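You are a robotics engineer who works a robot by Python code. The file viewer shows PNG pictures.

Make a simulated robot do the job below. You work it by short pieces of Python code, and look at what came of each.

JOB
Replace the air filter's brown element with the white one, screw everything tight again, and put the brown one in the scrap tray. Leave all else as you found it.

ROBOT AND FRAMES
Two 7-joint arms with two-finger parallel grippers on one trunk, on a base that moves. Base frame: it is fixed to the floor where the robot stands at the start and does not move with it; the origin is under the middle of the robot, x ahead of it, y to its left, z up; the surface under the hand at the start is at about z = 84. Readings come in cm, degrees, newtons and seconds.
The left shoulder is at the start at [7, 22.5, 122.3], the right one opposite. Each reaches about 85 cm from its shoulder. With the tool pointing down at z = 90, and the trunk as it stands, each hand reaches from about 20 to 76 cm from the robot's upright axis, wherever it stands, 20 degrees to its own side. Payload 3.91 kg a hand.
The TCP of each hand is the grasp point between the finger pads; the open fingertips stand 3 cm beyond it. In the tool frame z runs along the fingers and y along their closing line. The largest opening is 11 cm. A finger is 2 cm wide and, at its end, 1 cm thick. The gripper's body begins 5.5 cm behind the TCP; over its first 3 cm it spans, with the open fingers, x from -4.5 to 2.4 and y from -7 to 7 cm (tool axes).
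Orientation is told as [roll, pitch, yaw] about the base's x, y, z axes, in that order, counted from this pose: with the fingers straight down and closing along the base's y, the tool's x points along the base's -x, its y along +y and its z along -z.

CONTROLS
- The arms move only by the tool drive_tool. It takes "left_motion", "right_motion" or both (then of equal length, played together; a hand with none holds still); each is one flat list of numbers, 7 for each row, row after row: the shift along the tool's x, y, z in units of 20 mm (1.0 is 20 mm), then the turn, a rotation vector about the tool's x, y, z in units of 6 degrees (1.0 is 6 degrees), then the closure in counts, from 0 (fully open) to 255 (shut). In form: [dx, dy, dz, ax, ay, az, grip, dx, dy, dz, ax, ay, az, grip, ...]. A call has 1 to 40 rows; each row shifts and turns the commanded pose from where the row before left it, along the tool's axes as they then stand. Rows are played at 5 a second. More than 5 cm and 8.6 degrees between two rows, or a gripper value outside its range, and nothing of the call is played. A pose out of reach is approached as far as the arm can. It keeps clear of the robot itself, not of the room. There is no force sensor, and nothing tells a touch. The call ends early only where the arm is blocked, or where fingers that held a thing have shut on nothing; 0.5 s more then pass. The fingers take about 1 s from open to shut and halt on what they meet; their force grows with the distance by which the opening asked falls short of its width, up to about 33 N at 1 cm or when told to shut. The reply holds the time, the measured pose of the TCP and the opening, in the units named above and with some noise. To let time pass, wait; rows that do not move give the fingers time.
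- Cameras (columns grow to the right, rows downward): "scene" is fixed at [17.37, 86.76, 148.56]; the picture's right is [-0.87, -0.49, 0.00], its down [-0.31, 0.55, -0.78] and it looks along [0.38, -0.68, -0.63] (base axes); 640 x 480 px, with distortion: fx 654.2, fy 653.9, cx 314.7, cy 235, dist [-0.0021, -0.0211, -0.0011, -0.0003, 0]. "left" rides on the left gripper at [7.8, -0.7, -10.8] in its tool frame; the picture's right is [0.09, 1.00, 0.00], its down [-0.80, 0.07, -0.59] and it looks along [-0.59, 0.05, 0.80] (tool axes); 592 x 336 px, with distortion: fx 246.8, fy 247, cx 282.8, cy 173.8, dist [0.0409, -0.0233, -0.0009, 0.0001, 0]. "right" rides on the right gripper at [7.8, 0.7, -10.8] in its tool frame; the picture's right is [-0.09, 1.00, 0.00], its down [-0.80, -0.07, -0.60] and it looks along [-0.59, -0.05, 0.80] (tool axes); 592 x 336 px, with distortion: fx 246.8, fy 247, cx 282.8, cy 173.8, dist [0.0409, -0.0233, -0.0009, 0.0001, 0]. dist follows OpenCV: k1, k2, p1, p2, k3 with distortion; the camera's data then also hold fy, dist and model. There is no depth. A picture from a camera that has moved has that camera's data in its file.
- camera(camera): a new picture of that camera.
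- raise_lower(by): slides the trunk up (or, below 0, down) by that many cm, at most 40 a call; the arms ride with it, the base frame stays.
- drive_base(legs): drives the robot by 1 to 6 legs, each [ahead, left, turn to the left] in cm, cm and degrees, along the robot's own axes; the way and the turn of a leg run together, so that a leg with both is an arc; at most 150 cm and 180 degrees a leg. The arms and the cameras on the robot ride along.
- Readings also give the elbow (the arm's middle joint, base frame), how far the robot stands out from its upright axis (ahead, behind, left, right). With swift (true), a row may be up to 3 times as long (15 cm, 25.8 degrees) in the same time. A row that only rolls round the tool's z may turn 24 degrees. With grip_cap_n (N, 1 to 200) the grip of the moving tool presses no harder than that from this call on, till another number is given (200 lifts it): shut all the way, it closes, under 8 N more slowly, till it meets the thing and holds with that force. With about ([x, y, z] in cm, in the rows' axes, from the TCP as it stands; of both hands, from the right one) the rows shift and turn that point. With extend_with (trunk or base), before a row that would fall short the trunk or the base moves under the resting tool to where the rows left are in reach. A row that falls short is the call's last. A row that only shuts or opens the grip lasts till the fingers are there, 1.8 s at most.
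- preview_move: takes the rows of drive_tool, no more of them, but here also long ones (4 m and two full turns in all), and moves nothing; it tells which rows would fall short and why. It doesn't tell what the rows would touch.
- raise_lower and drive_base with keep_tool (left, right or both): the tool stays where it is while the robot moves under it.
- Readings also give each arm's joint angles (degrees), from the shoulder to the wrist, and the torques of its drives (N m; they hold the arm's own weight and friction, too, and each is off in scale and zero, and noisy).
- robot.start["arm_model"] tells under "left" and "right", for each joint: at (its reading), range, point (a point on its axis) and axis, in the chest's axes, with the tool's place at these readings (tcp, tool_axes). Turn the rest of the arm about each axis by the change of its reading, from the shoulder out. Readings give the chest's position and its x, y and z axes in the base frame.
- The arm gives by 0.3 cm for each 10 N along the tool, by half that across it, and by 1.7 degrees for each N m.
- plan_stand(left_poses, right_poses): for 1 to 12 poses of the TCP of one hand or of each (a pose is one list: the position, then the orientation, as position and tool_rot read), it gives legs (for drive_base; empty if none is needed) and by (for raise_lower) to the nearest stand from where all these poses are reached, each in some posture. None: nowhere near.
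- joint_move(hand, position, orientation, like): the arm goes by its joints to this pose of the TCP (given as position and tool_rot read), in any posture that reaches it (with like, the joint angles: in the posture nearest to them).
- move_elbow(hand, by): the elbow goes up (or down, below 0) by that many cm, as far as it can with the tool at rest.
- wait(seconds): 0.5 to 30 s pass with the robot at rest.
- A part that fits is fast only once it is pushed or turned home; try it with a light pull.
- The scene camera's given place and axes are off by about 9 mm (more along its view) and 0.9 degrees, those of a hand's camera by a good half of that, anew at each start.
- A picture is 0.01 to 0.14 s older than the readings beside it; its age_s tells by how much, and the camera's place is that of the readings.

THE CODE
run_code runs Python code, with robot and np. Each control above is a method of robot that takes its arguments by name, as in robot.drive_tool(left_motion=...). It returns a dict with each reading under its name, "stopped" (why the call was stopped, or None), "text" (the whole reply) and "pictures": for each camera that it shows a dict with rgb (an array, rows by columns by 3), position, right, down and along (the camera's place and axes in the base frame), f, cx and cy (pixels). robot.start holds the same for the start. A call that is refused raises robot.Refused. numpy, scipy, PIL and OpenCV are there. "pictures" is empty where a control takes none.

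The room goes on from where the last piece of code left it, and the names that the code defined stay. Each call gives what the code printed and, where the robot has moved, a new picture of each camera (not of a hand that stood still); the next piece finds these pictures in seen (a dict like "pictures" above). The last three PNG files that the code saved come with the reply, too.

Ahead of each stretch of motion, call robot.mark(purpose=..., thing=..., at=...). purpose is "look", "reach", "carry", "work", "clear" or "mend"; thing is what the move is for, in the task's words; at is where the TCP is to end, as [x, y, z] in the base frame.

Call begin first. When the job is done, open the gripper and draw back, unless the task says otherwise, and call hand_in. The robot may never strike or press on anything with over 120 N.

Request:
begin()

```text
The code runs in /workdir/runs/start0.
clock: 0.0
left_position: [35.38, 46.21, 113.02]
left_tool_rot: [-0.2, 0.1, 0.0]
left_grip_width: 11.03
left_joint angles: [9.9, 136.9, -12.6, 113.1, -69.2, 42.0, 111.5]
left_joint torques: [5.63, 11.55, 6.43, -5.73, 0.06, -0.02, -0.02]
left_elbow: [5.19, 43.13, 143.87]
right_position: [43.75, 7.67, 108.9]
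right_tool_rot: [-0.2, 0.1, -0.1]
right_grip_width: 11.01
right_joint angles: [136.6, -4.8, -119.3, 90.8, -54.9, 45.8, -172.1]
right_joint torques: [13.33, 5.51, 4.62, -5.43, -0.01, 0.07, -0.01]
right_elbow: [27.9, -18.16, 143.14]
trunk travel left (down, up): [-71.8, 22.2]
robot x, y, heading: [-0.25, -0.09, -0.1]
stands out: [48.3, 26.5, 53.2, 28.3]
chest position: [0.45, 0.31, 122.27]
chest axes: [[1.0, 0.0, -0.0032], [0.0, 1.0, -0.0022], [0.0032, 0.0022, 1.0]]
at 0 s; pictures: scene, right, left
```

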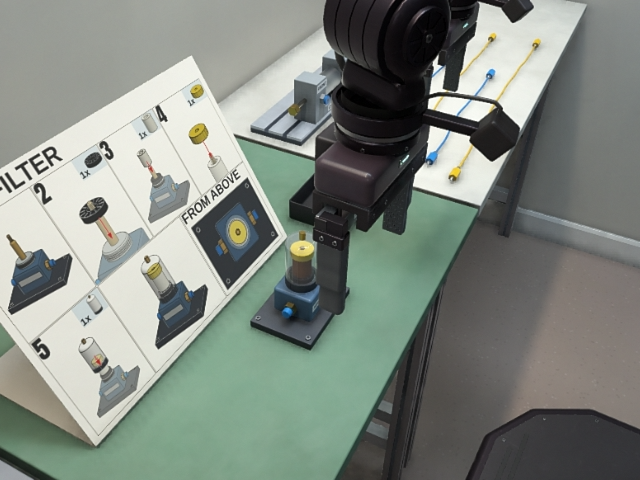

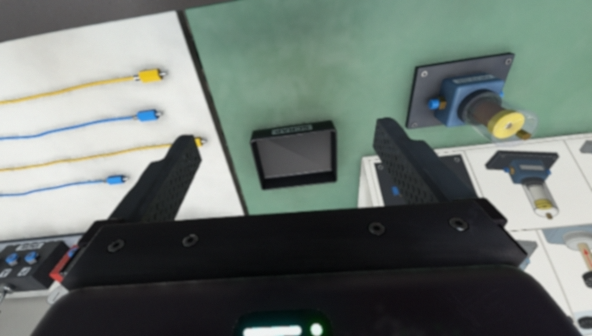

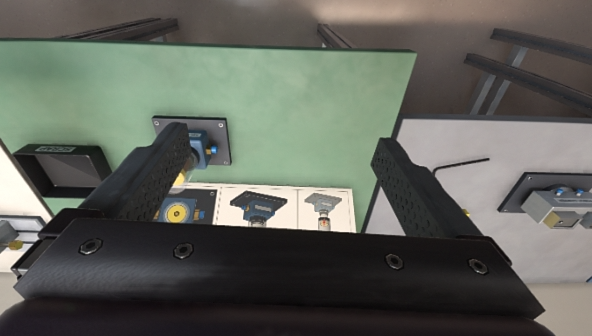

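```python
from PIL import Image
import cv2
print(robot.start.keys())
P=robot.start['pictures']
for k,v in P.items():
    print(k,{a:b for a,b in v.items() if a!='rgb'})
def sv(rgb,name,box=None,s=3):
    im=Image.fromarray(np.asarray(rgb).astype(np.uint8))
    if box: im=im.crop(box)
    im=im.resize((int(im.width*s),int(im.height*s)),Image.LANCZOS); im.save(name)
sv(P['scene']['rgb'],'a.png',(0,50,300,450),3)
sv(P['scene']['rgb'],'b.png',(230,170,400,360),6)
sv(P['right']['rgb'],'c.png',(350,30,592,330),4)
print(robot.start['arm_model'])
```

```text
dict_keys(['stopped', 'text', 'clock', 'left_position', 'left_tool_rot', 'left_grip_width', 'left_joint angles', 'left_joint torques', 'left_elbow', 'right_position', 'right_tool_rot', 'right_grip_width', 'right_joint angles', 'right_joint torques', 'right_elbow', 'trunk travel left (down, up)', 'robot x, y, heading', 'stands out', 'chest position', 'chest axes', 'pictures', 'arm_model'])
scene {'position': array([ 17.37,  86.76, 148.56]), 'right': array([-0.8722, -0.4892,  0.    ]), 'down': array([-0.3073,  0.5478, -0.7781]), 'along': array([ 0.3807, -0.6787, -0.6281]), 'f': 654.2, 'cx': 314.7, 'cy': 235.0, 'fy': 653.9, 'dist': array([-0.0021, -0.0211, -0.0011, -0.0003,  0.    ]), 'model': 'radial', 'age_s': 0.033}
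right {'position': array([ 36.  ,   8.33, 119.84]), 'right': array([ 0.0869,  0.9962, -0.0024]), 'down': array([ 0.8012, -0.0684,  0.5944]), 'along': array([ 0.592 , -0.0536, -0.8041]), 'f': 246.8, 'cx': 282.8, 'cy': 173.8, 'fy': 247.0, 'dist': array([ 0.0409, -0.0233, -0.0009,  0.0001,  0.    ]), 'model': 'radial', 'age_s': 0.044}
left {'position': array([ 27.57,  45.54, 123.72]), 'right': array([-0.0883,  0.9961, -0.0023]), 'down': array([0.802 , 0.0725, 0.5929]), 'along': array([ 0.5907,  0.0505, -0.8052]), 'f': 246.8, 'cx': 282.8, 'cy': 173.8, 'fy': 247.0, 'dist': array([ 0.0409, -0.0233, -0.0009,  0.0001,  0.    ]), 'model': 'radial', 'age_s': 0.036}
{'left': {'at': [9.92, 136.89, -12.61, 113.05, -69.2, 41.99, 111.48], 'range': [[-66.0, 170.0], [-23.0, 147.0], [-147.0, 147.0], [2.0, 144.0], [-84.0, 84.0], [-115.0, 115.0], [-172.0, 172.0]], 'point': [[6.61, 15.23, 0.07], [6.61, 22.23, 0.09], [5.46, 28.36, 6.57], [4.75, 43.0, 21.75], [32.59, 40.95, 15.7], [34.46, 45.63, 10.15], [34.49, 45.65, 4.65]], 'axis': [[0.0, -1.0, -0.0022], [0.9845, -0.0004, 0.1753], [0.128, -0.6817, -0.7203], [-0.098, 0.714, -0.6932], [-0.2686, -0.6897, -0.6724], [-0.9306, 0.366, -0.0036], [-0.005, -0.0029, 1.0]], 'slides': [False, False, False, False, False, False, False], 'tcp': [34.55, 45.69, -8.85], 'tool_axes': [[-1.0, -0.0002, -0.005], [-0.0002, 1.0, 0.0029], [0.005, 0.0029, -1.0]]}, 'right': {'at': [136.65, -4.78, -119.3, 90.8, -54.91, 45.85, -172.07], 'range': [[-66.0, 170.0], [-23.0, 147.0], [-147.0, 147.0], [2.0, 144.0], [-84.0, 84.0], [-115.0, 115.0], [-172.0, 172.0]], 'point': [[6.61, -15.77, 0.01], [6.61, -22.77, -0.01], [12.75, -22.04, 6.53], [27.68, -18.58, 21.03], [37.54, 6.37, 11.19], [42.89, 7.13, 5.99], [42.92, 7.15, 0.49]], 'axis': [[0.0, -1.0, -0.0022], [0.7293, 0.0015, -0.6842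], [0.6818, 0.0817, 0.727], [-0.6639, 0.4863, 0.568], [0.686, 0.0938, 0.7215], [-0.1382, 0.9904, 0.0026], [0.0054, 0.0034, -1.0]], 'slides': [False, False, False, False, False, False, False], 'tcp': [43.0, 7.19, -13.01], 'tool_axes': [[-1.0, -0.0003, -0.0054], [-0.0003, 1.0, 0.0034], [0.0054, 0.0034, -1.0]]}}
at 0 s; pictures: a.png, b.png, c.png
```

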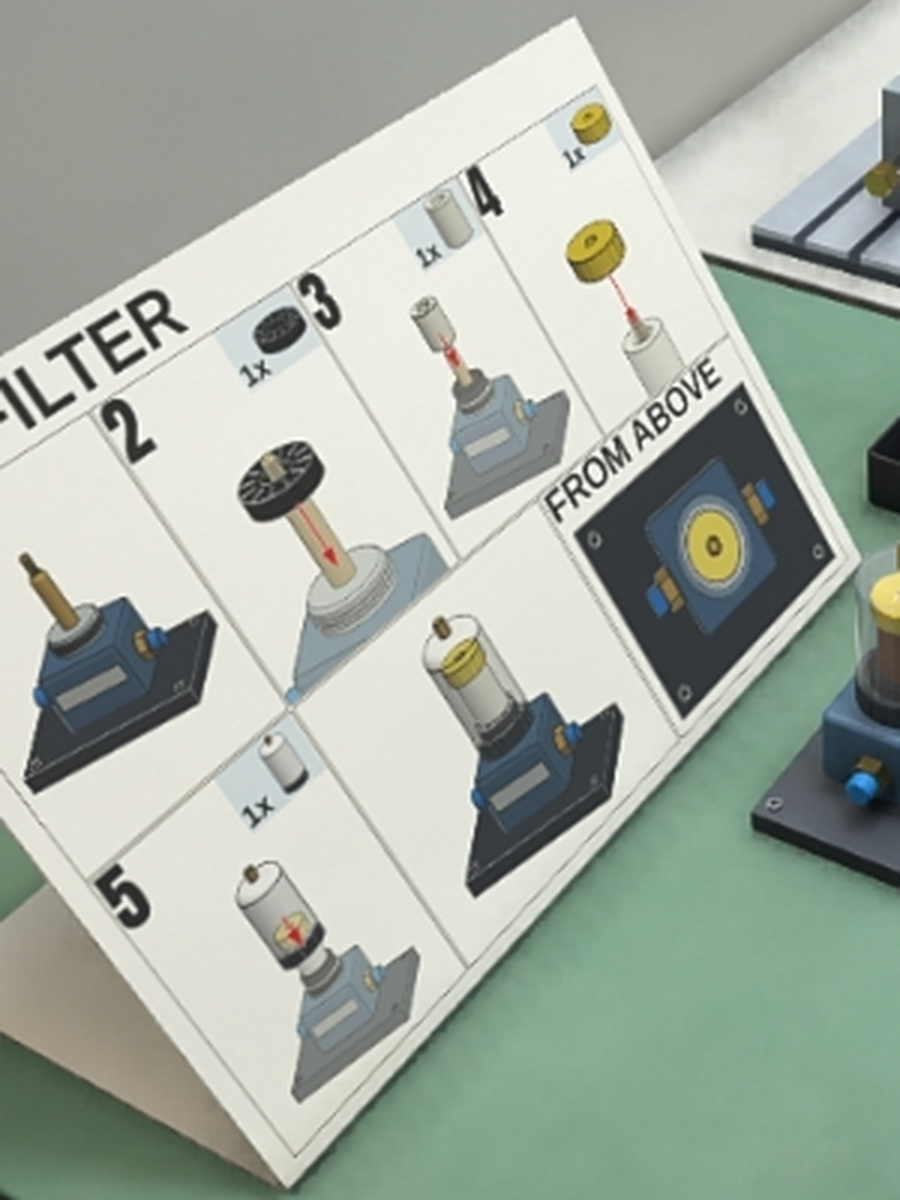

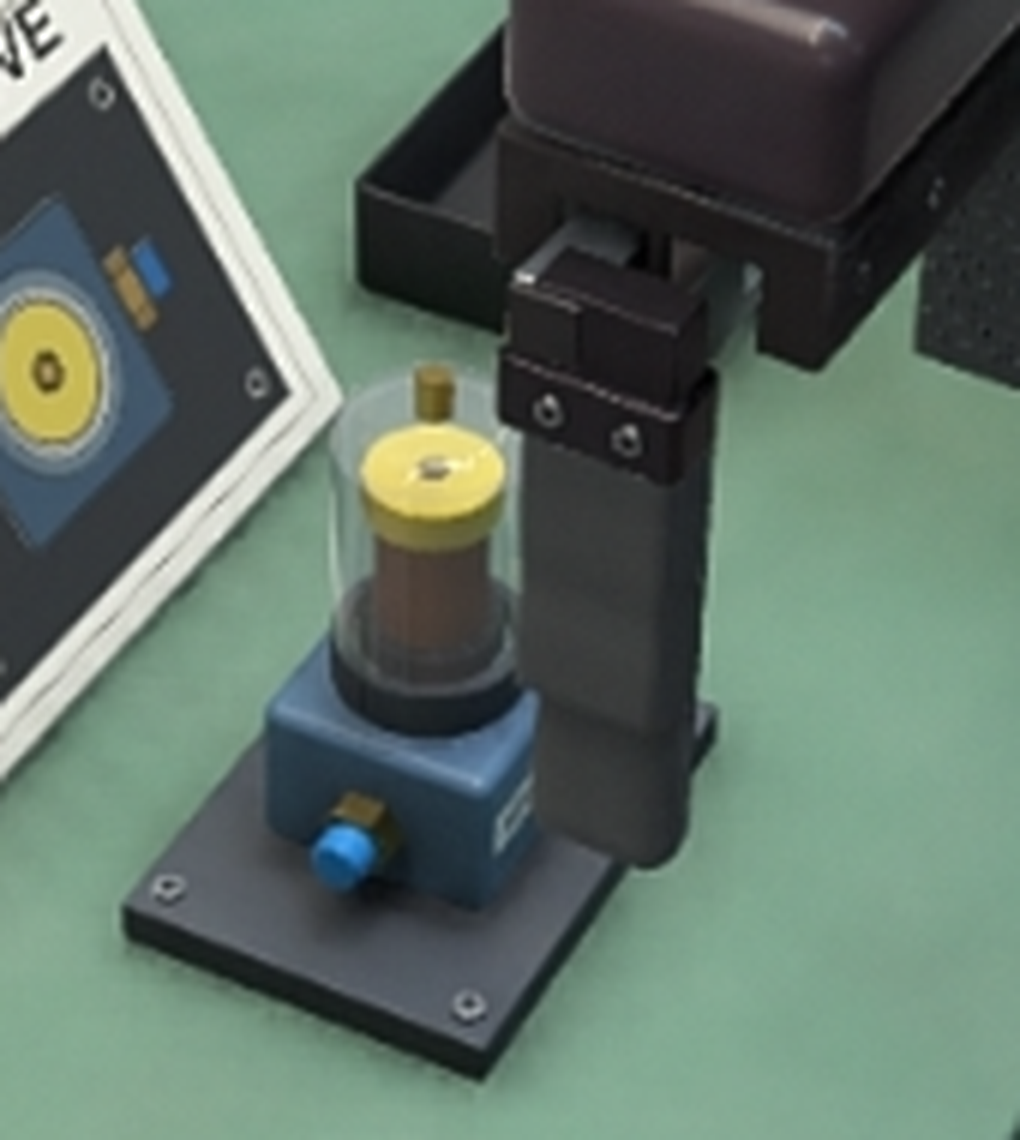

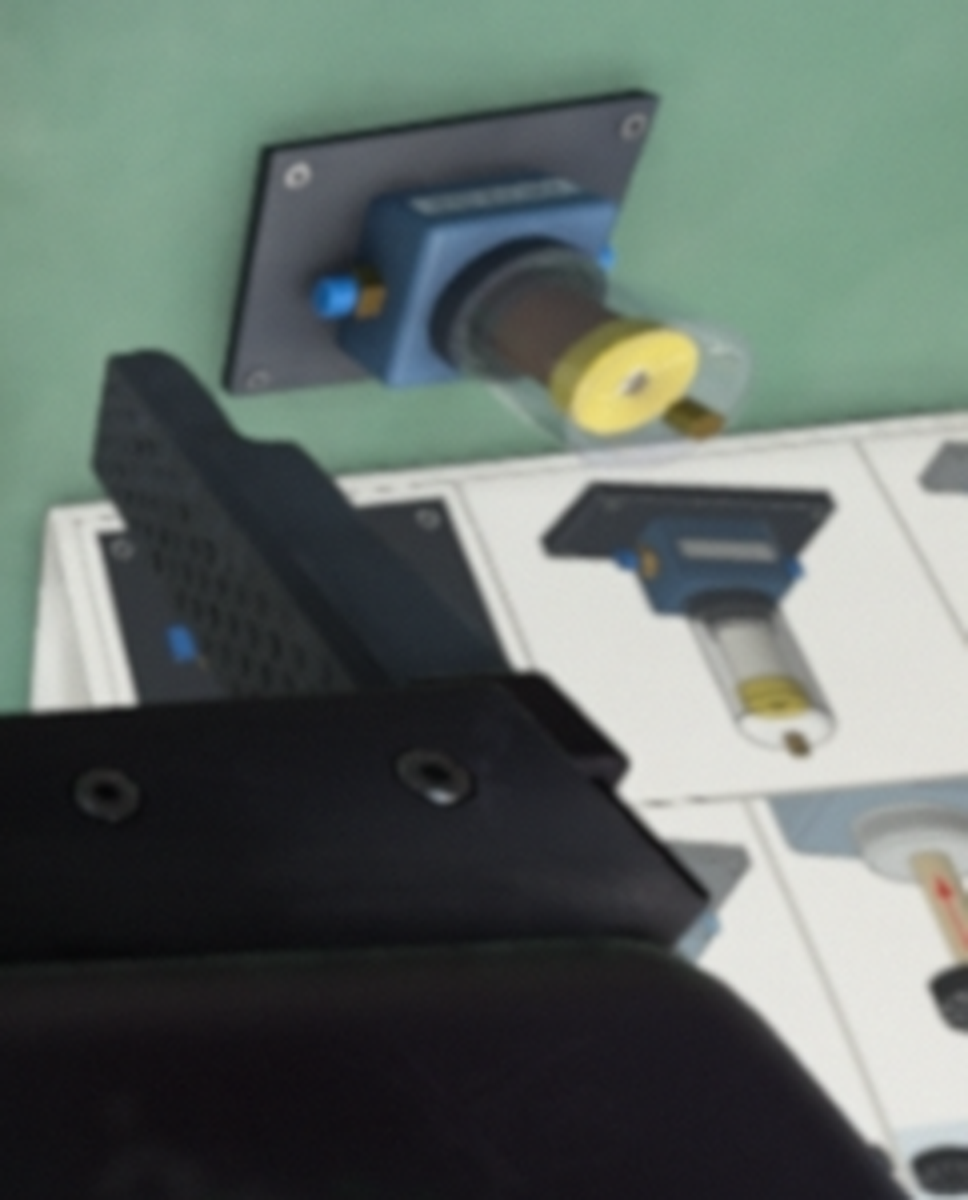

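```python
def ray(c,u,v):
    K=np.array([[c['f'],0,c['cx']],[0,c.get('fy',c['f']),c['cy']],[0,0,1]])
    p=cv2.undistortPoints(np.array([[[u,v]]],float),K,np.array(c['dist'],float))[0,0]
    d=np.array(c['right'])*p[0]+np.array(c['down'])*p[1]+np.array(c['along'])
    return np.array(c['position'],float),d/np.linalg.norm(d)
def onz(c,u,v,z):
    o,d=ray(c,u,v); return o+d*(z-o[2])/d[2]
def proj(c,p):
    p=np.atleast_2d(np.array(p,float))-np.array(c['position'])
    q=np.stack([p@np.array(c['right']),p@np.array(c['down']),p@np.array(c['along'])],1)
    K=np.array([[c['f'],0,c['cx']],[0,c.get('fy',c['f']),c['cy']],[0,0,1]])
    r,_=cv2.projectPoints(q,np.zeros(3),np.zeros(3),K,np.array(c['dist'],float))
    return r[:,0].squeeze()
def tri(*obs):
    A=np.zeros((3,3));b=np.zeros(3);rs=[]
    for c,u,v in obs:
        o,d=ray(c,u,v);M=np.eye(3)-np.outer(d,d);A+=M;b+=M@o;rs.append((o,M))
    p=np.linalg.solve(A,b)
    return p.round(2),[round(float(np.linalg.norm(M@(p-o))),2) for o,M in rs]
S0,R0,L0=P['scene'],P['right'],P['left']
sb=lambda x,y:(230+x/6-.5,170+y/6-.5)
rb=lambda x,y:(350+x/4-.5,30+y/4-.5)
print('nut top',tri((S0,*sb(433,467)),(R0,*rb(637,381))))
print('drain top',tri((S0,*sb(434,373)),(R0,*rb(708,425))))
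print('screw near-left',tri((S0,*sb(469,1004)),(R0,*rb(633,126))))
for u,v in [(297,176),(633,126),(258,380)]: print(onz(R0,*rb(u,v),85))
for u,v in [(469,1004),(167,886)]: print(onz(S0,*sb(u,v),85))
sv(L0['rgb'],'a.png',None,2.5)
sv(R0['rgb'],'b.png',None,2.5)
sv(S0['rgb'],'c.png',(200,0,640,330),3)
```

```text
nut top (array([50.11, 31.66, 94.74]), [0.09, 0.09])
drain top (array([50.09, 31.61, 97.28]), [0.08, 0.08])
screw near-left (array([46.32, 36.76, 84.81]), [0.15, 0.15])
[46.71257658 26.17451253 85.        ]
[46.11333548 36.54553135 85.        ]
[54.11772045 26.59539707 85.        ]
[46.39486458 36.8783354  85.        ]
[54.0186443  37.12133633 85.        ]
at 0 s; pictures: a.png, b.png, c.png
```

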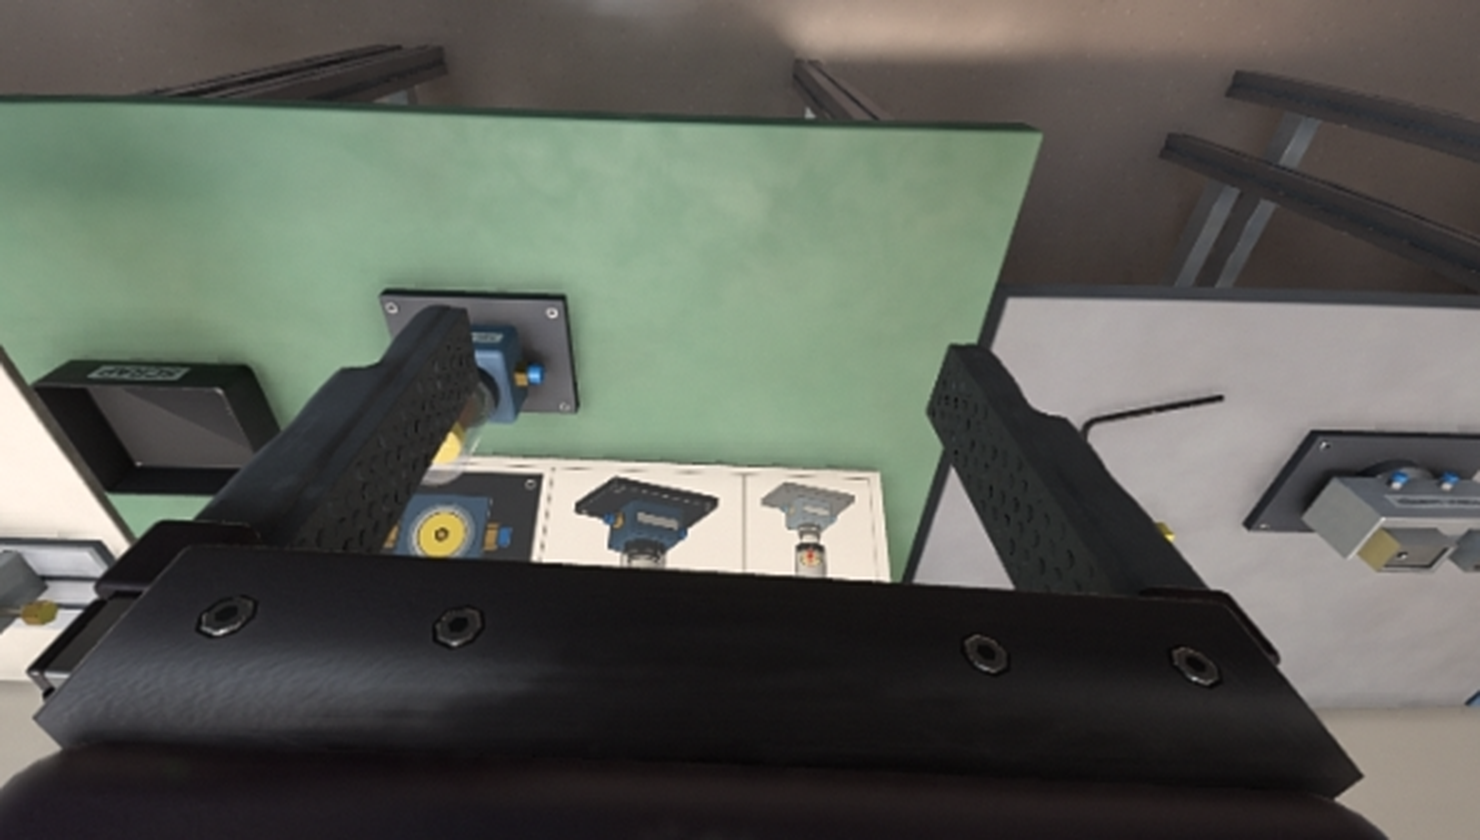

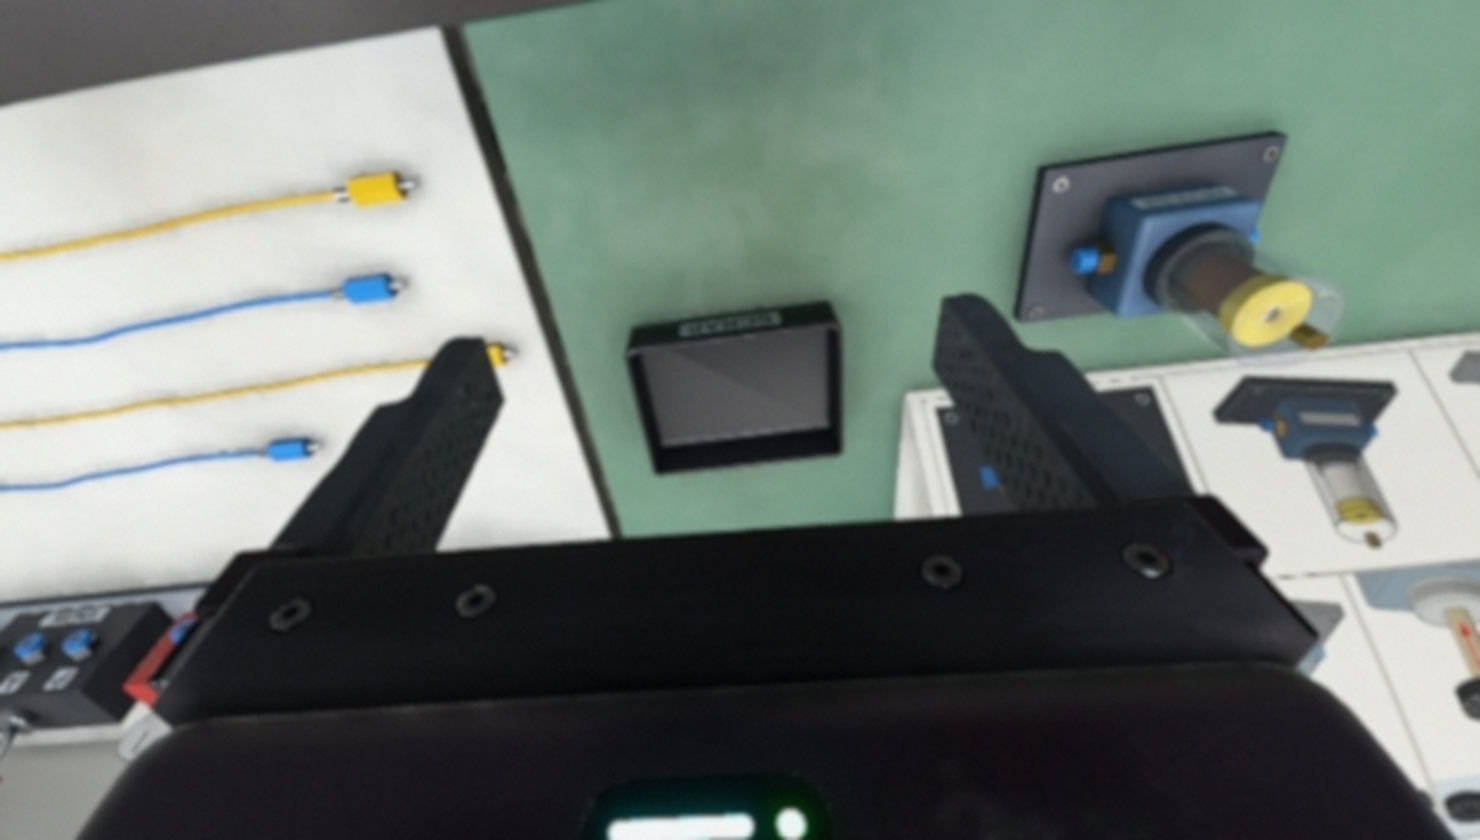

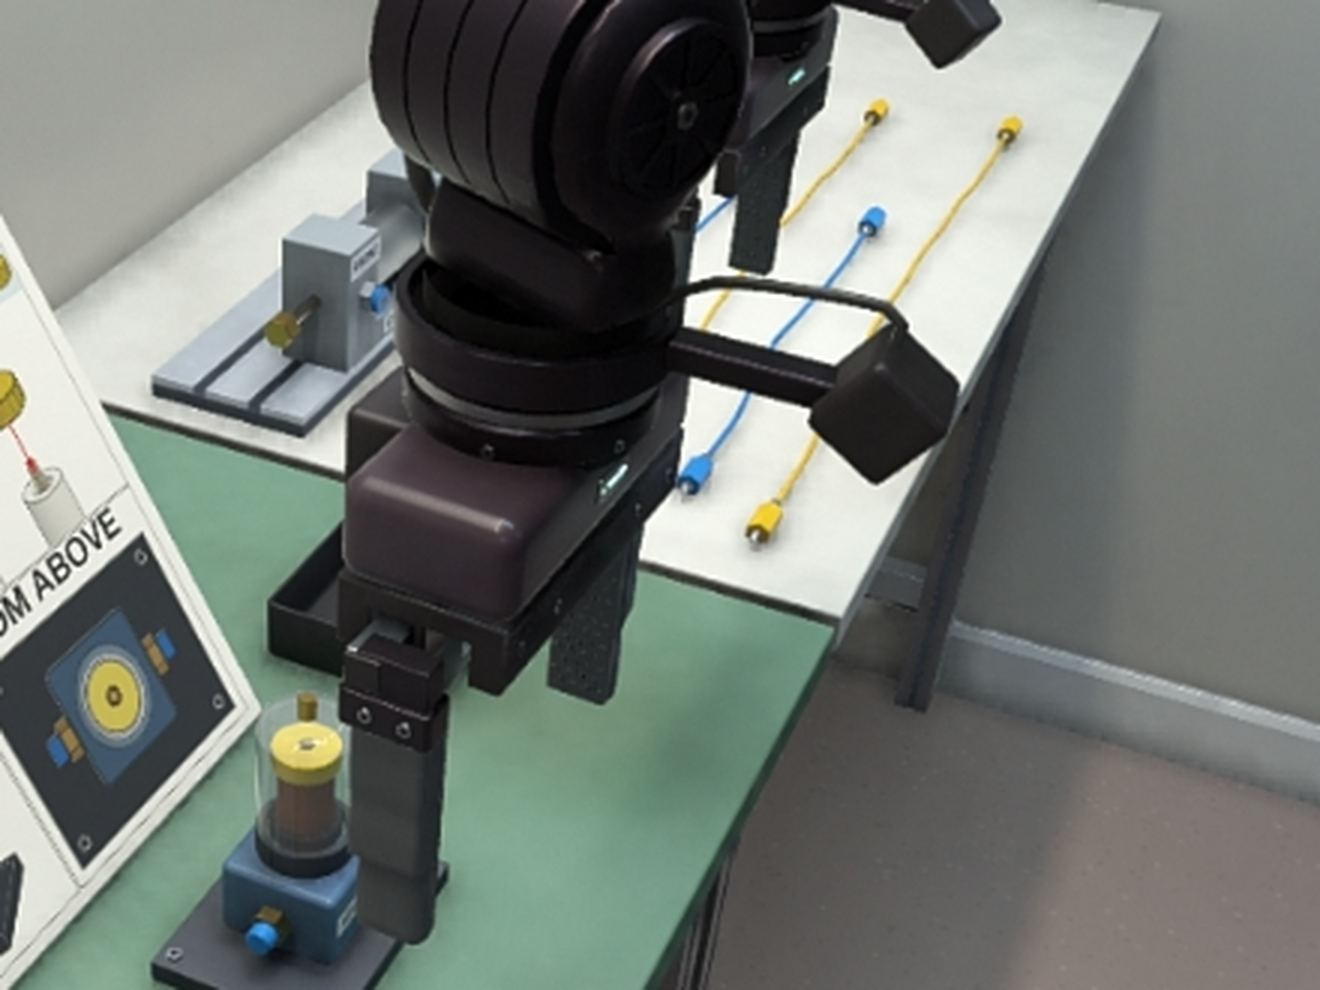

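```python
from scipy.spatial.transform import Rotation as Rot, Slerp
RD=np.diag([-1.,1,-1])
def Rof(rpy): return Rot.from_euler('xyz',rpy,degrees=True).as_matrix()@RD
def Ryaw(y): return Rof([0,0,y])
def cnt(w): return float(np.clip(255*(1-w/11.0),0,255))
# poster / tray / table
print('poster bottom',onz(S0,287,237,84),onz(S0,96,446,84))
print('tray rim',[onz(R0,u/2.5,v/2.5,86.5).round(1) for u,v in [(628,350),(840,325),(842,455),(655,474)]])
print('tray corner',tri((S0,*sb(357,181)),(R0,842/2.5,455/2.5)))
print('table edge',onz(S0,478,209,84),onz(S0,338,479,84),onz(L0,1040/2.5,133/2.5,84))
for p in [(52,20,86),(50,20,86),(54,21,86)]: print(p,proj(S0,p),proj(R0,p),proj(L0,p))
# poster top corner: lies in plane y = y of its bottom corner
o,d=ray(S0,191,56); yb=onz(S0,287,237,84)[1]; print('poster top',o+d*(yb-o[1])/d[1])
rs=[robot.camera(camera='left') for i in range(4)]
print(rs[0].keys()); 
for r in rs: print(r.get('left_position'),r.get('left_tool_rot'),r.get('left_joint torques'),r['pictures']['left']['position'],r['pictures']['left']['along'],r.get('clock'))
print(rs[0]['text'])
```

```text
poster bottom [60.03809847 19.55515943 84.        ] [59.4411013  61.98621995 84.        ]
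tray rim [array([53.8,  1.9, 86.5]), array([53.2, 14.7, 86.5]), array([63.1, 15.2, 86.5]), array([63.7,  2.2, 86.5])]
tray corner (array([62.3 , 14.99, 87.5 ]), [0.03, 0.03])
table edge [36.29944711 -2.16626163 84.        ] [33.85427249 52.24272334 84.        ] [33.3459239  65.37453743 84.        ]
(52, 20, 86) [331.12102294 244.79532832] [373.09284026 117.92012033] [124.75410918 147.12701531]
(50, 20, 86) [343.00984215 249.01258064] [375.02275551 104.50942467] [121.28265922 136.87511533]
(54, 21, 86) [316.17786138 244.34138204] [378.14848656 129.88941631] [133.86427415 157.26447615]
poster top [ 74.85395397  19.55515943 110.64843618]
dict_keys(['stopped', 'text', 'taken', 'pictures'])
None None None [ 27.57  45.54 123.72] [ 0.5907  0.0505 -0.8052] None
None None None [ 27.57  45.54 123.72] [ 0.5907  0.0505 -0.8052] None
None None None [ 27.57  45.54 123.72] [ 0.5907  0.0505 -0.8052] None
None None None [ 27.57  45.54 123.72] [ 0.5907  0.0505 -0.8052] None
taken
at 0 s; pictures: none, as the robot has not moved
```

```python
CMD={'left':[np.array(robot.start['left_position'],float),Rof(robot.start['left_tool_rot'])],
     'right':[np.array(robot.start['right_position'],float),Rof(robot.start['right_tool_rot'])]}
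YAW={'left':0.,'right':0.}; GR={'left':0.,'right':0.}
def rows_from(hand,poses):
    p,R=CMD[hand]; rows=[]
    for q,Q,g in poses:
        d=R.T@(np.array(q)-p)/2.0
        a=np.degrees(Rot.from_matrix(R.T@Q).as_rotvec())/6
        d[np.abs(d)<1e-7]=0;a[np.abs(a)<1e-7]=0
        rows+= [*map(float,d),*map(float,a),float(g)]
        p,R=np.array(q,float),Q
    return rows
def line(p0,y0,p1,y1,g,step=2.5,astep=8.3,n=None):
    p0=np.array(p0,float);p1=np.array(p1,float)
    n=n or int(max(1,np.ceil(np.linalg.norm(p1-p0)/step),np.ceil(abs(y1-y0)/astep)))
    return [(p0+(p1-p0)*i/n,y0+(y1-y0)*i/n,g) for i in range(1,n+1)]
def toposes(path): return [(p,Ryaw(y),g) for p,y,g in path]
for yy in (-240,-270,-300):
    pv=robot.preview_move(left_motion=rows_from('left',toposes(line(CMD['left'][0],0,(50.1,31.6,103),yy,0))))
    print(yy,pv['text'])
# top-down maps
xs=np.arange(90,25,-0.125);ys=np.arange(70,-10,-0.125)
X,Y=np.meshgrid(xs,ys,indexing='ij')
def ortho(c,z):
    uv=proj(c,np.stack([X.ravel(),Y.ravel(),np.full(X.size,z)],1)).reshape(*X.shape,2).astype(np.float32)
    return cv2.remap(np.asarray(c['rgb']).astype(np.uint8),uv[...,0],uv[...,1],cv2.INTER_LINEAR)
sv(np.concatenate([ortho(c,85.5) for c in (S0,L0,R0)],1),'a.png',None,1)
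```

```text
-240 every row is in reach
-270 every row is in reach
-300 every row is in reach
at 0 s; pictures: scene, a.png
```

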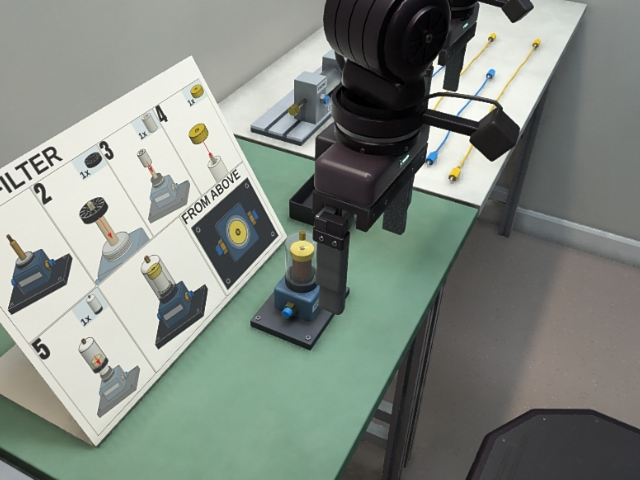

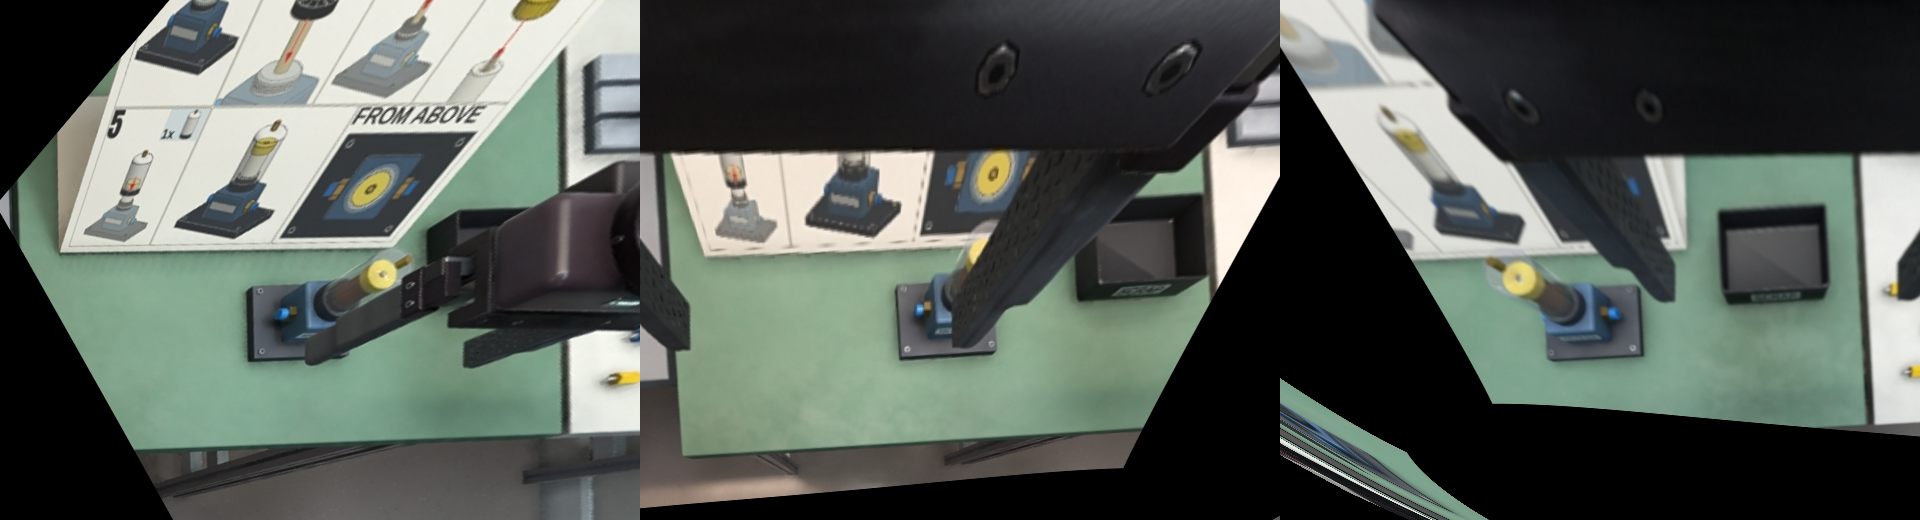

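```python
LOG=[]
CMD['left'][1]=Rof(robot.start['left_tool_rot'])
def show(r,hand='left'):
    print('t',r['clock'],'p',r[hand+'_position'],'rot',r[hand+'_tool_rot'],'w',r[hand+'_grip_width'],'q',r[hand+'_joint angles'],'tau',r[hand+'_joint torques'],'STOP' if r['stopped'] else '',r['stopped'] or '')
def play(path,hand='left',quiet=False,**kw):
    r=None
    for i in range(0,len(path),40):
        part=path[i:i+40]; poses=toposes(part)
        r=robot.drive_tool(**{hand+'_motion':rows_from(hand,poses)},**kw)
        CMD[hand]=[np.array(poses[-1][0],float),poses[-1][1]];YAW[hand]=part[-1][1];GR[hand]=part[-1][2]
        r['cmd']=(CMD[hand][0].copy(),YAW[hand]);LOG.append(r)
        if not quiet or r['stopped']: print(len(LOG)-1,end=' ');show(r,hand)
        if r['stopped']: raise RuntimeError(r['text'])
    return r
def to(p,y=None,g=None,hand='left',**kw):
    return line(CMD[hand][0],YAW[hand],p,YAW[hand] if y is None else y,GR[hand] if g is None else g,**kw)
robot.mark(purpose='reach',thing='clear bowl of the air filter',at=[50.1,31.6,103])
r=play(to((42.5,39.2,109.5),-99))
r=play(to((48,33.7,106),-198))
r=play(to((50.1,31.6,103),-270))
print(r['text']);print(r['pictures'].keys())
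sv(LOG[0]['pictures']['left']['rgb'],'a.png',None,2.5)
sv(LOG[1]['pictures']['left']['rgb'],'b.png',None,2.5)
sv(LOG[2]['pictures']['left']['rgb'],'c.png',None,2.5)
```

```text
0 t 2.9 p [42.37, 39.17, 109.42] rot [0.0, 0.3, -99.0] w 11.03 q [-11.4, 134.2, 8.7, 110.4, -66.1, 37.2, 27.7] tau [9.54, 9.5, 6.35, -5.43, 0.16, -0.05, 0.0]  
1 t 5.8 p [47.95, 33.7, 105.97] rot [-0.1, -0.3, 162.0] w 11.03 q [-31.4, 136.9, 25.4, 103.3, -64.8, 33.6, -63.7] tau [12.69, 7.55, 6.83, -5.34, 0.2, 0.05, -0.01]  
2 t 8.6 p [49.81, 31.52, 102.94] rot [0.1, 0.0, 90.2] w 11.03 q [-40.5, 137.9, 31.7, 100.1, -64.0, 30.3, -133.2] tau [14.28, 5.44, 6.97, -4.27, 0.03, -0.05, -0.01]  
clock: 8.6
left_position: [49.81, 31.52, 102.94]
left_tool_rot: [0.1, 0.0, 90.2]
left_grip_width: 11.03
left_joint angles: [-40.5, 137.9, 31.7, 100.1, -64.0, 30.3, -133.2]
left_joint torques: [14.28, 5.44, 6.97, -4.27, 0.03, -0.05, -0.01]
left_elbow: [23.04, 41.88, 138.55]
right_position: [43.78, 7.69, 108.88]
right_tool_rot: [-0.2, 0.1, -0.1]
right_grip_width: 11.01
right_joint angles: [136.7, -4.9, -119.2, 90.8, -55.0, 46.0, -172.0]
right_joint torques: [12.8, 6.07, 4.86, -5.14, -0.01, 0.0, 0.09]
right_elbow: [28.15, -18.16, 143.12]
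left joints allow a turn about the tool's z of: [40.0, -310.0]
trunk travel left (down, up): [-71.8, 22.2]
robot x, y, heading: [-0.25, -0.09, -0.1]
stands out: [56.8, 26.5, 50.2, 28.3]
chest position: [0.55, 0.28, 122.21]
chest axes: [[1.0, 0.0, -0.0041], [0.0, 1.0, -0.0018], [0.0041, 0.0018, 1.0]]
dict_keys([])
Traceback (most recent call last):
  File "code5", line 23, in <module>
    sv(LOG[0]['pictures']['left']['rgb'],'a.png',None,2.5)
       ~~~~~~~~~~~~~~~~~~^^^^^^^^
KeyError: 'left'
at 9 s; pictures: scene, left
```

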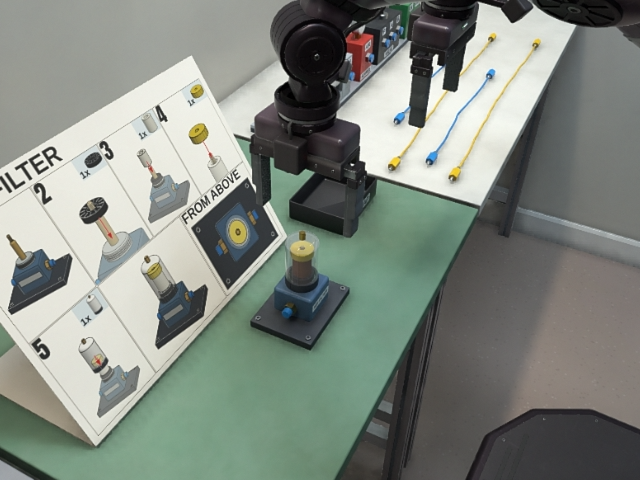

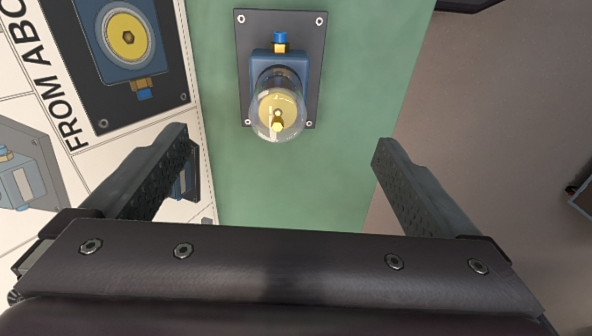

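```python
PIC={}
def snap(name,cam='left',n=4):
    cs=[robot.camera(camera=cam)['pictures'][cam] for i in range(n)]
    c=dict(cs[-1]); c['rgb']=np.mean([np.asarray(k['rgb'],float) for k in cs],0).round().astype(np.uint8)
    c['log']=len(LOG)-1; PIC[name]=c; return c
L1=snap('L1');S1=snap('S1','scene');R1=snap('R1','right')
print({a:b for a,b in L1.items() if a!='rgb'})
sv(L1['rgb'],'a.png',None,2.5)
sv(S1['rgb'],'b.png',(230,170,400,360),6)
sv(S1['rgb'],'c.png',(200,0,640,250),3.3)
```

```text
{'position': array([ 50.65,  23.68, 113.95]), 'right': array([-0.9959, -0.0901,  0.0026]), 'down': array([-0.0709,  0.8012,  0.5941]), 'along': array([-0.0556,  0.5915, -0.8044]), 'f': 246.8, 'cx': 282.8, 'cy': 173.8, 'fy': 247.0, 'dist': array([ 0.0409, -0.0233, -0.0009,  0.0001,  0.    ]), 'model': 'radial', 'age_s': 0.047, 'log': 2}
at 9 s; pictures: a.png, b.png, c.png
```

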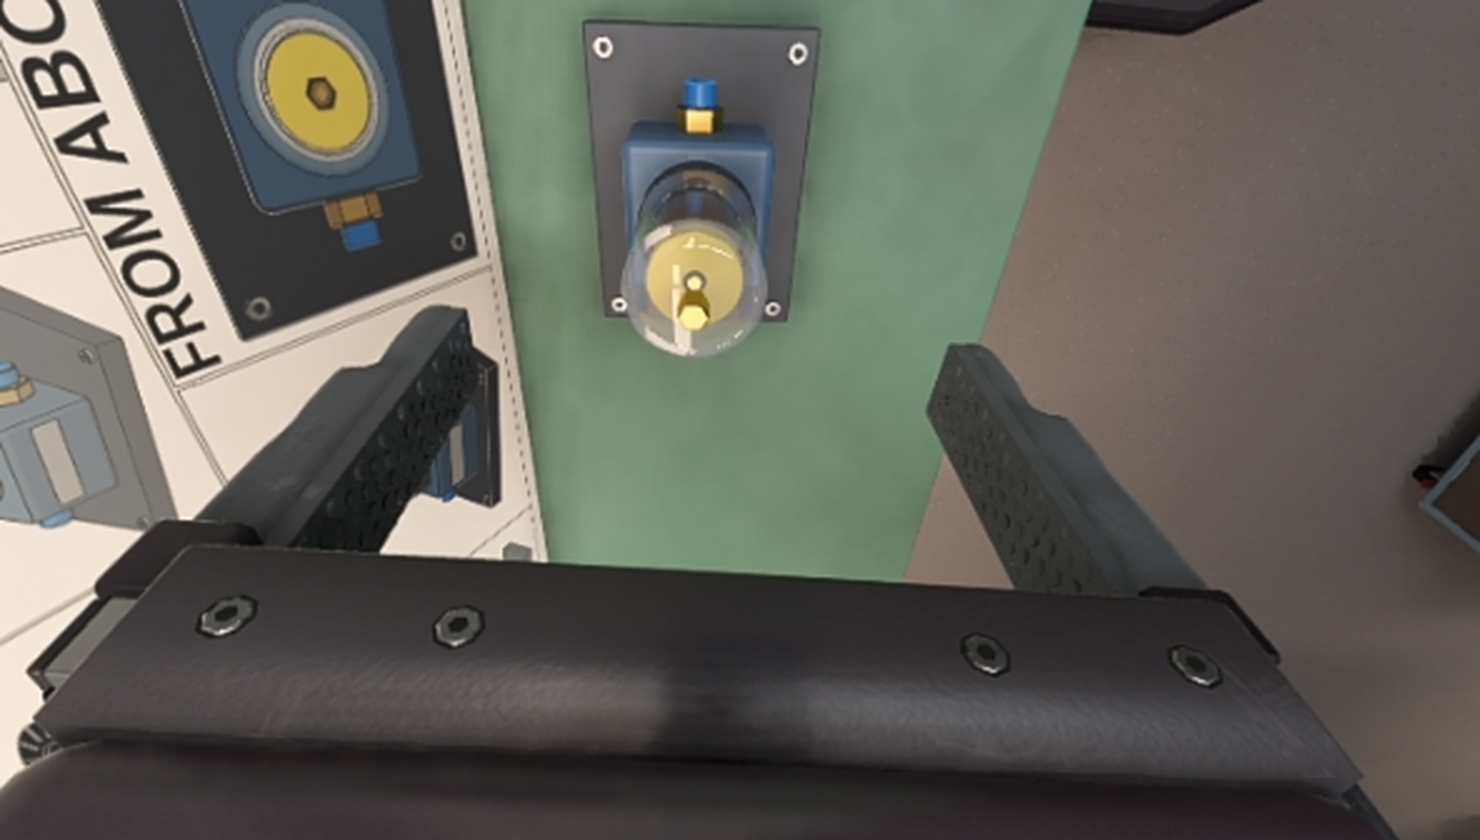

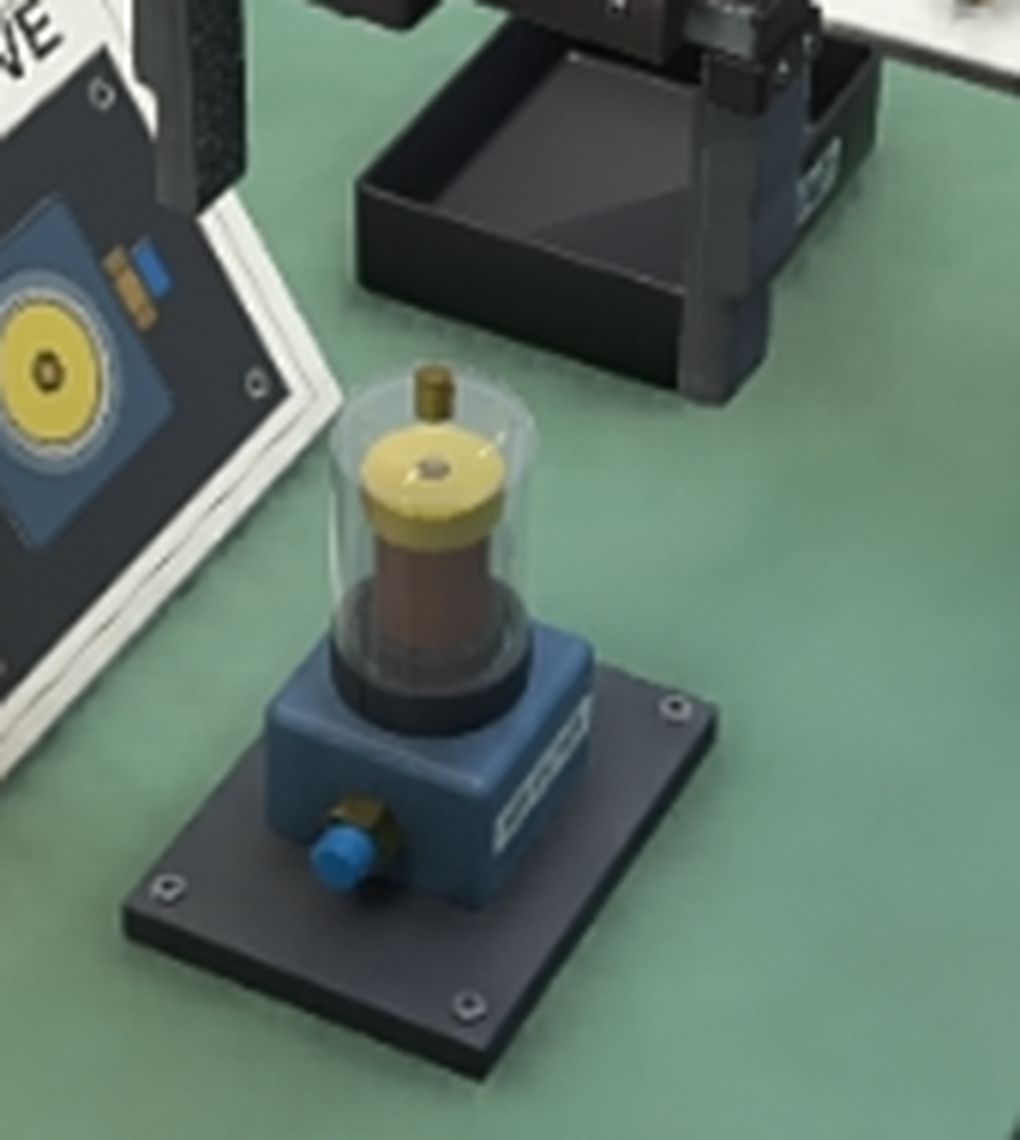

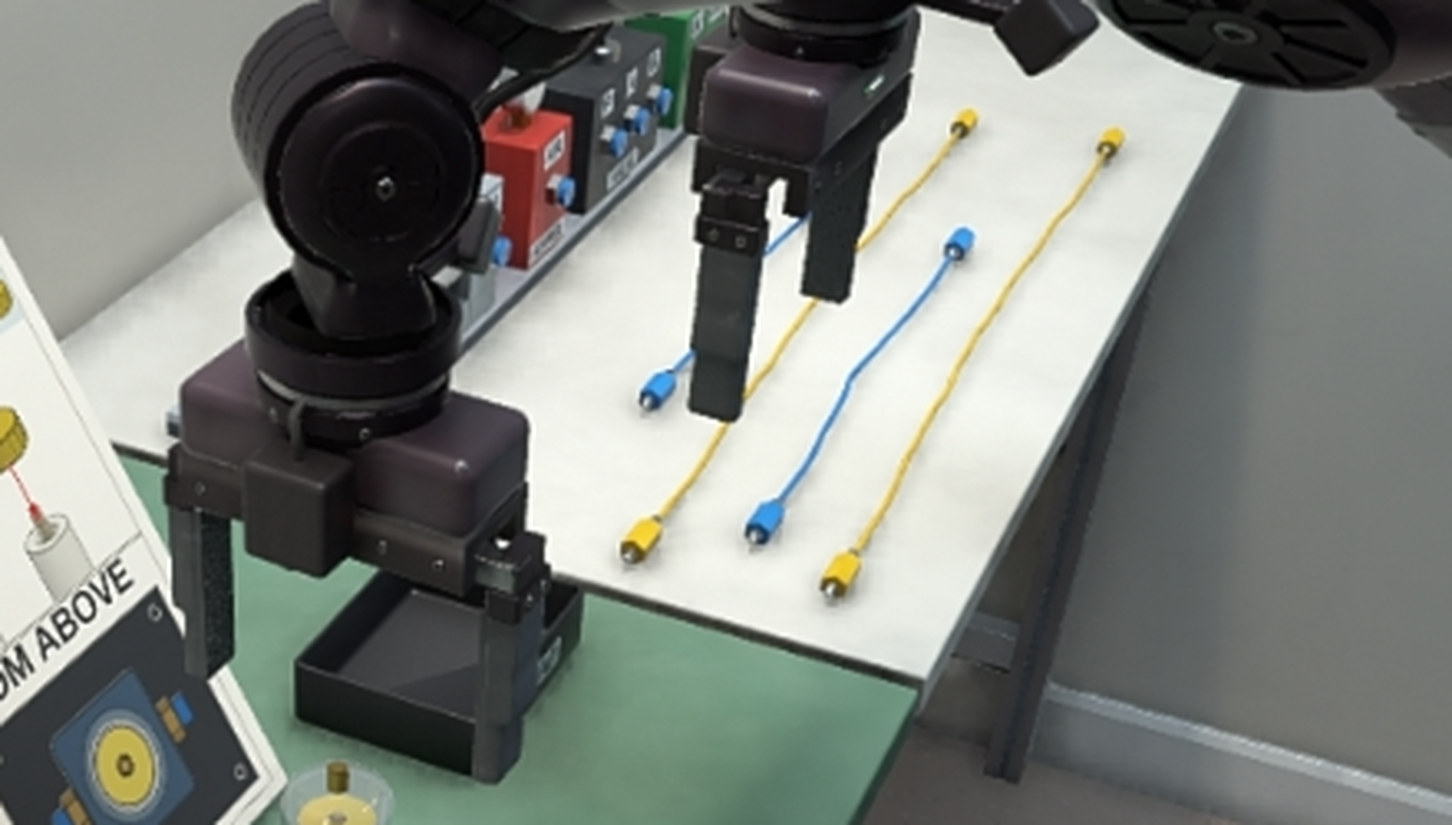

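```python
print('wheel',onz(L1,1425/2.5,475/2.5,4),'corner',onz(L1,1420/2.5,503/2.5,20))
print('base',onz(L1,1190/2.5,33/2.5,25))
print('left table',[onz(L0,u/2.5,v/2.5,84).round(1) for u,v in [(1000,285),(1479,297),(1400,705),(1160,530)]])
sv(L1['rgb'],'a.png',(492,130,592,260),8)
sv(L0['rgb'],'b.png',(380,90,592,300),5)
sv(R1['rgb'],'c.png',None,2.5)
```

```text
wheel [-122.97025345  101.69188708    4.        ] corner [-102.42603535   97.41359082   20.        ]
base [-7.75572252 24.56299803 25.        ]
left table [array([42.5, 66.5, 84. ]), array([40.5, 99.4, 84. ]), array([ 88.3, 131.4,  84. ]), array([63.6, 88.9, 84. ])]
at 9 s; pictures: a.png, b.png, c.png
```

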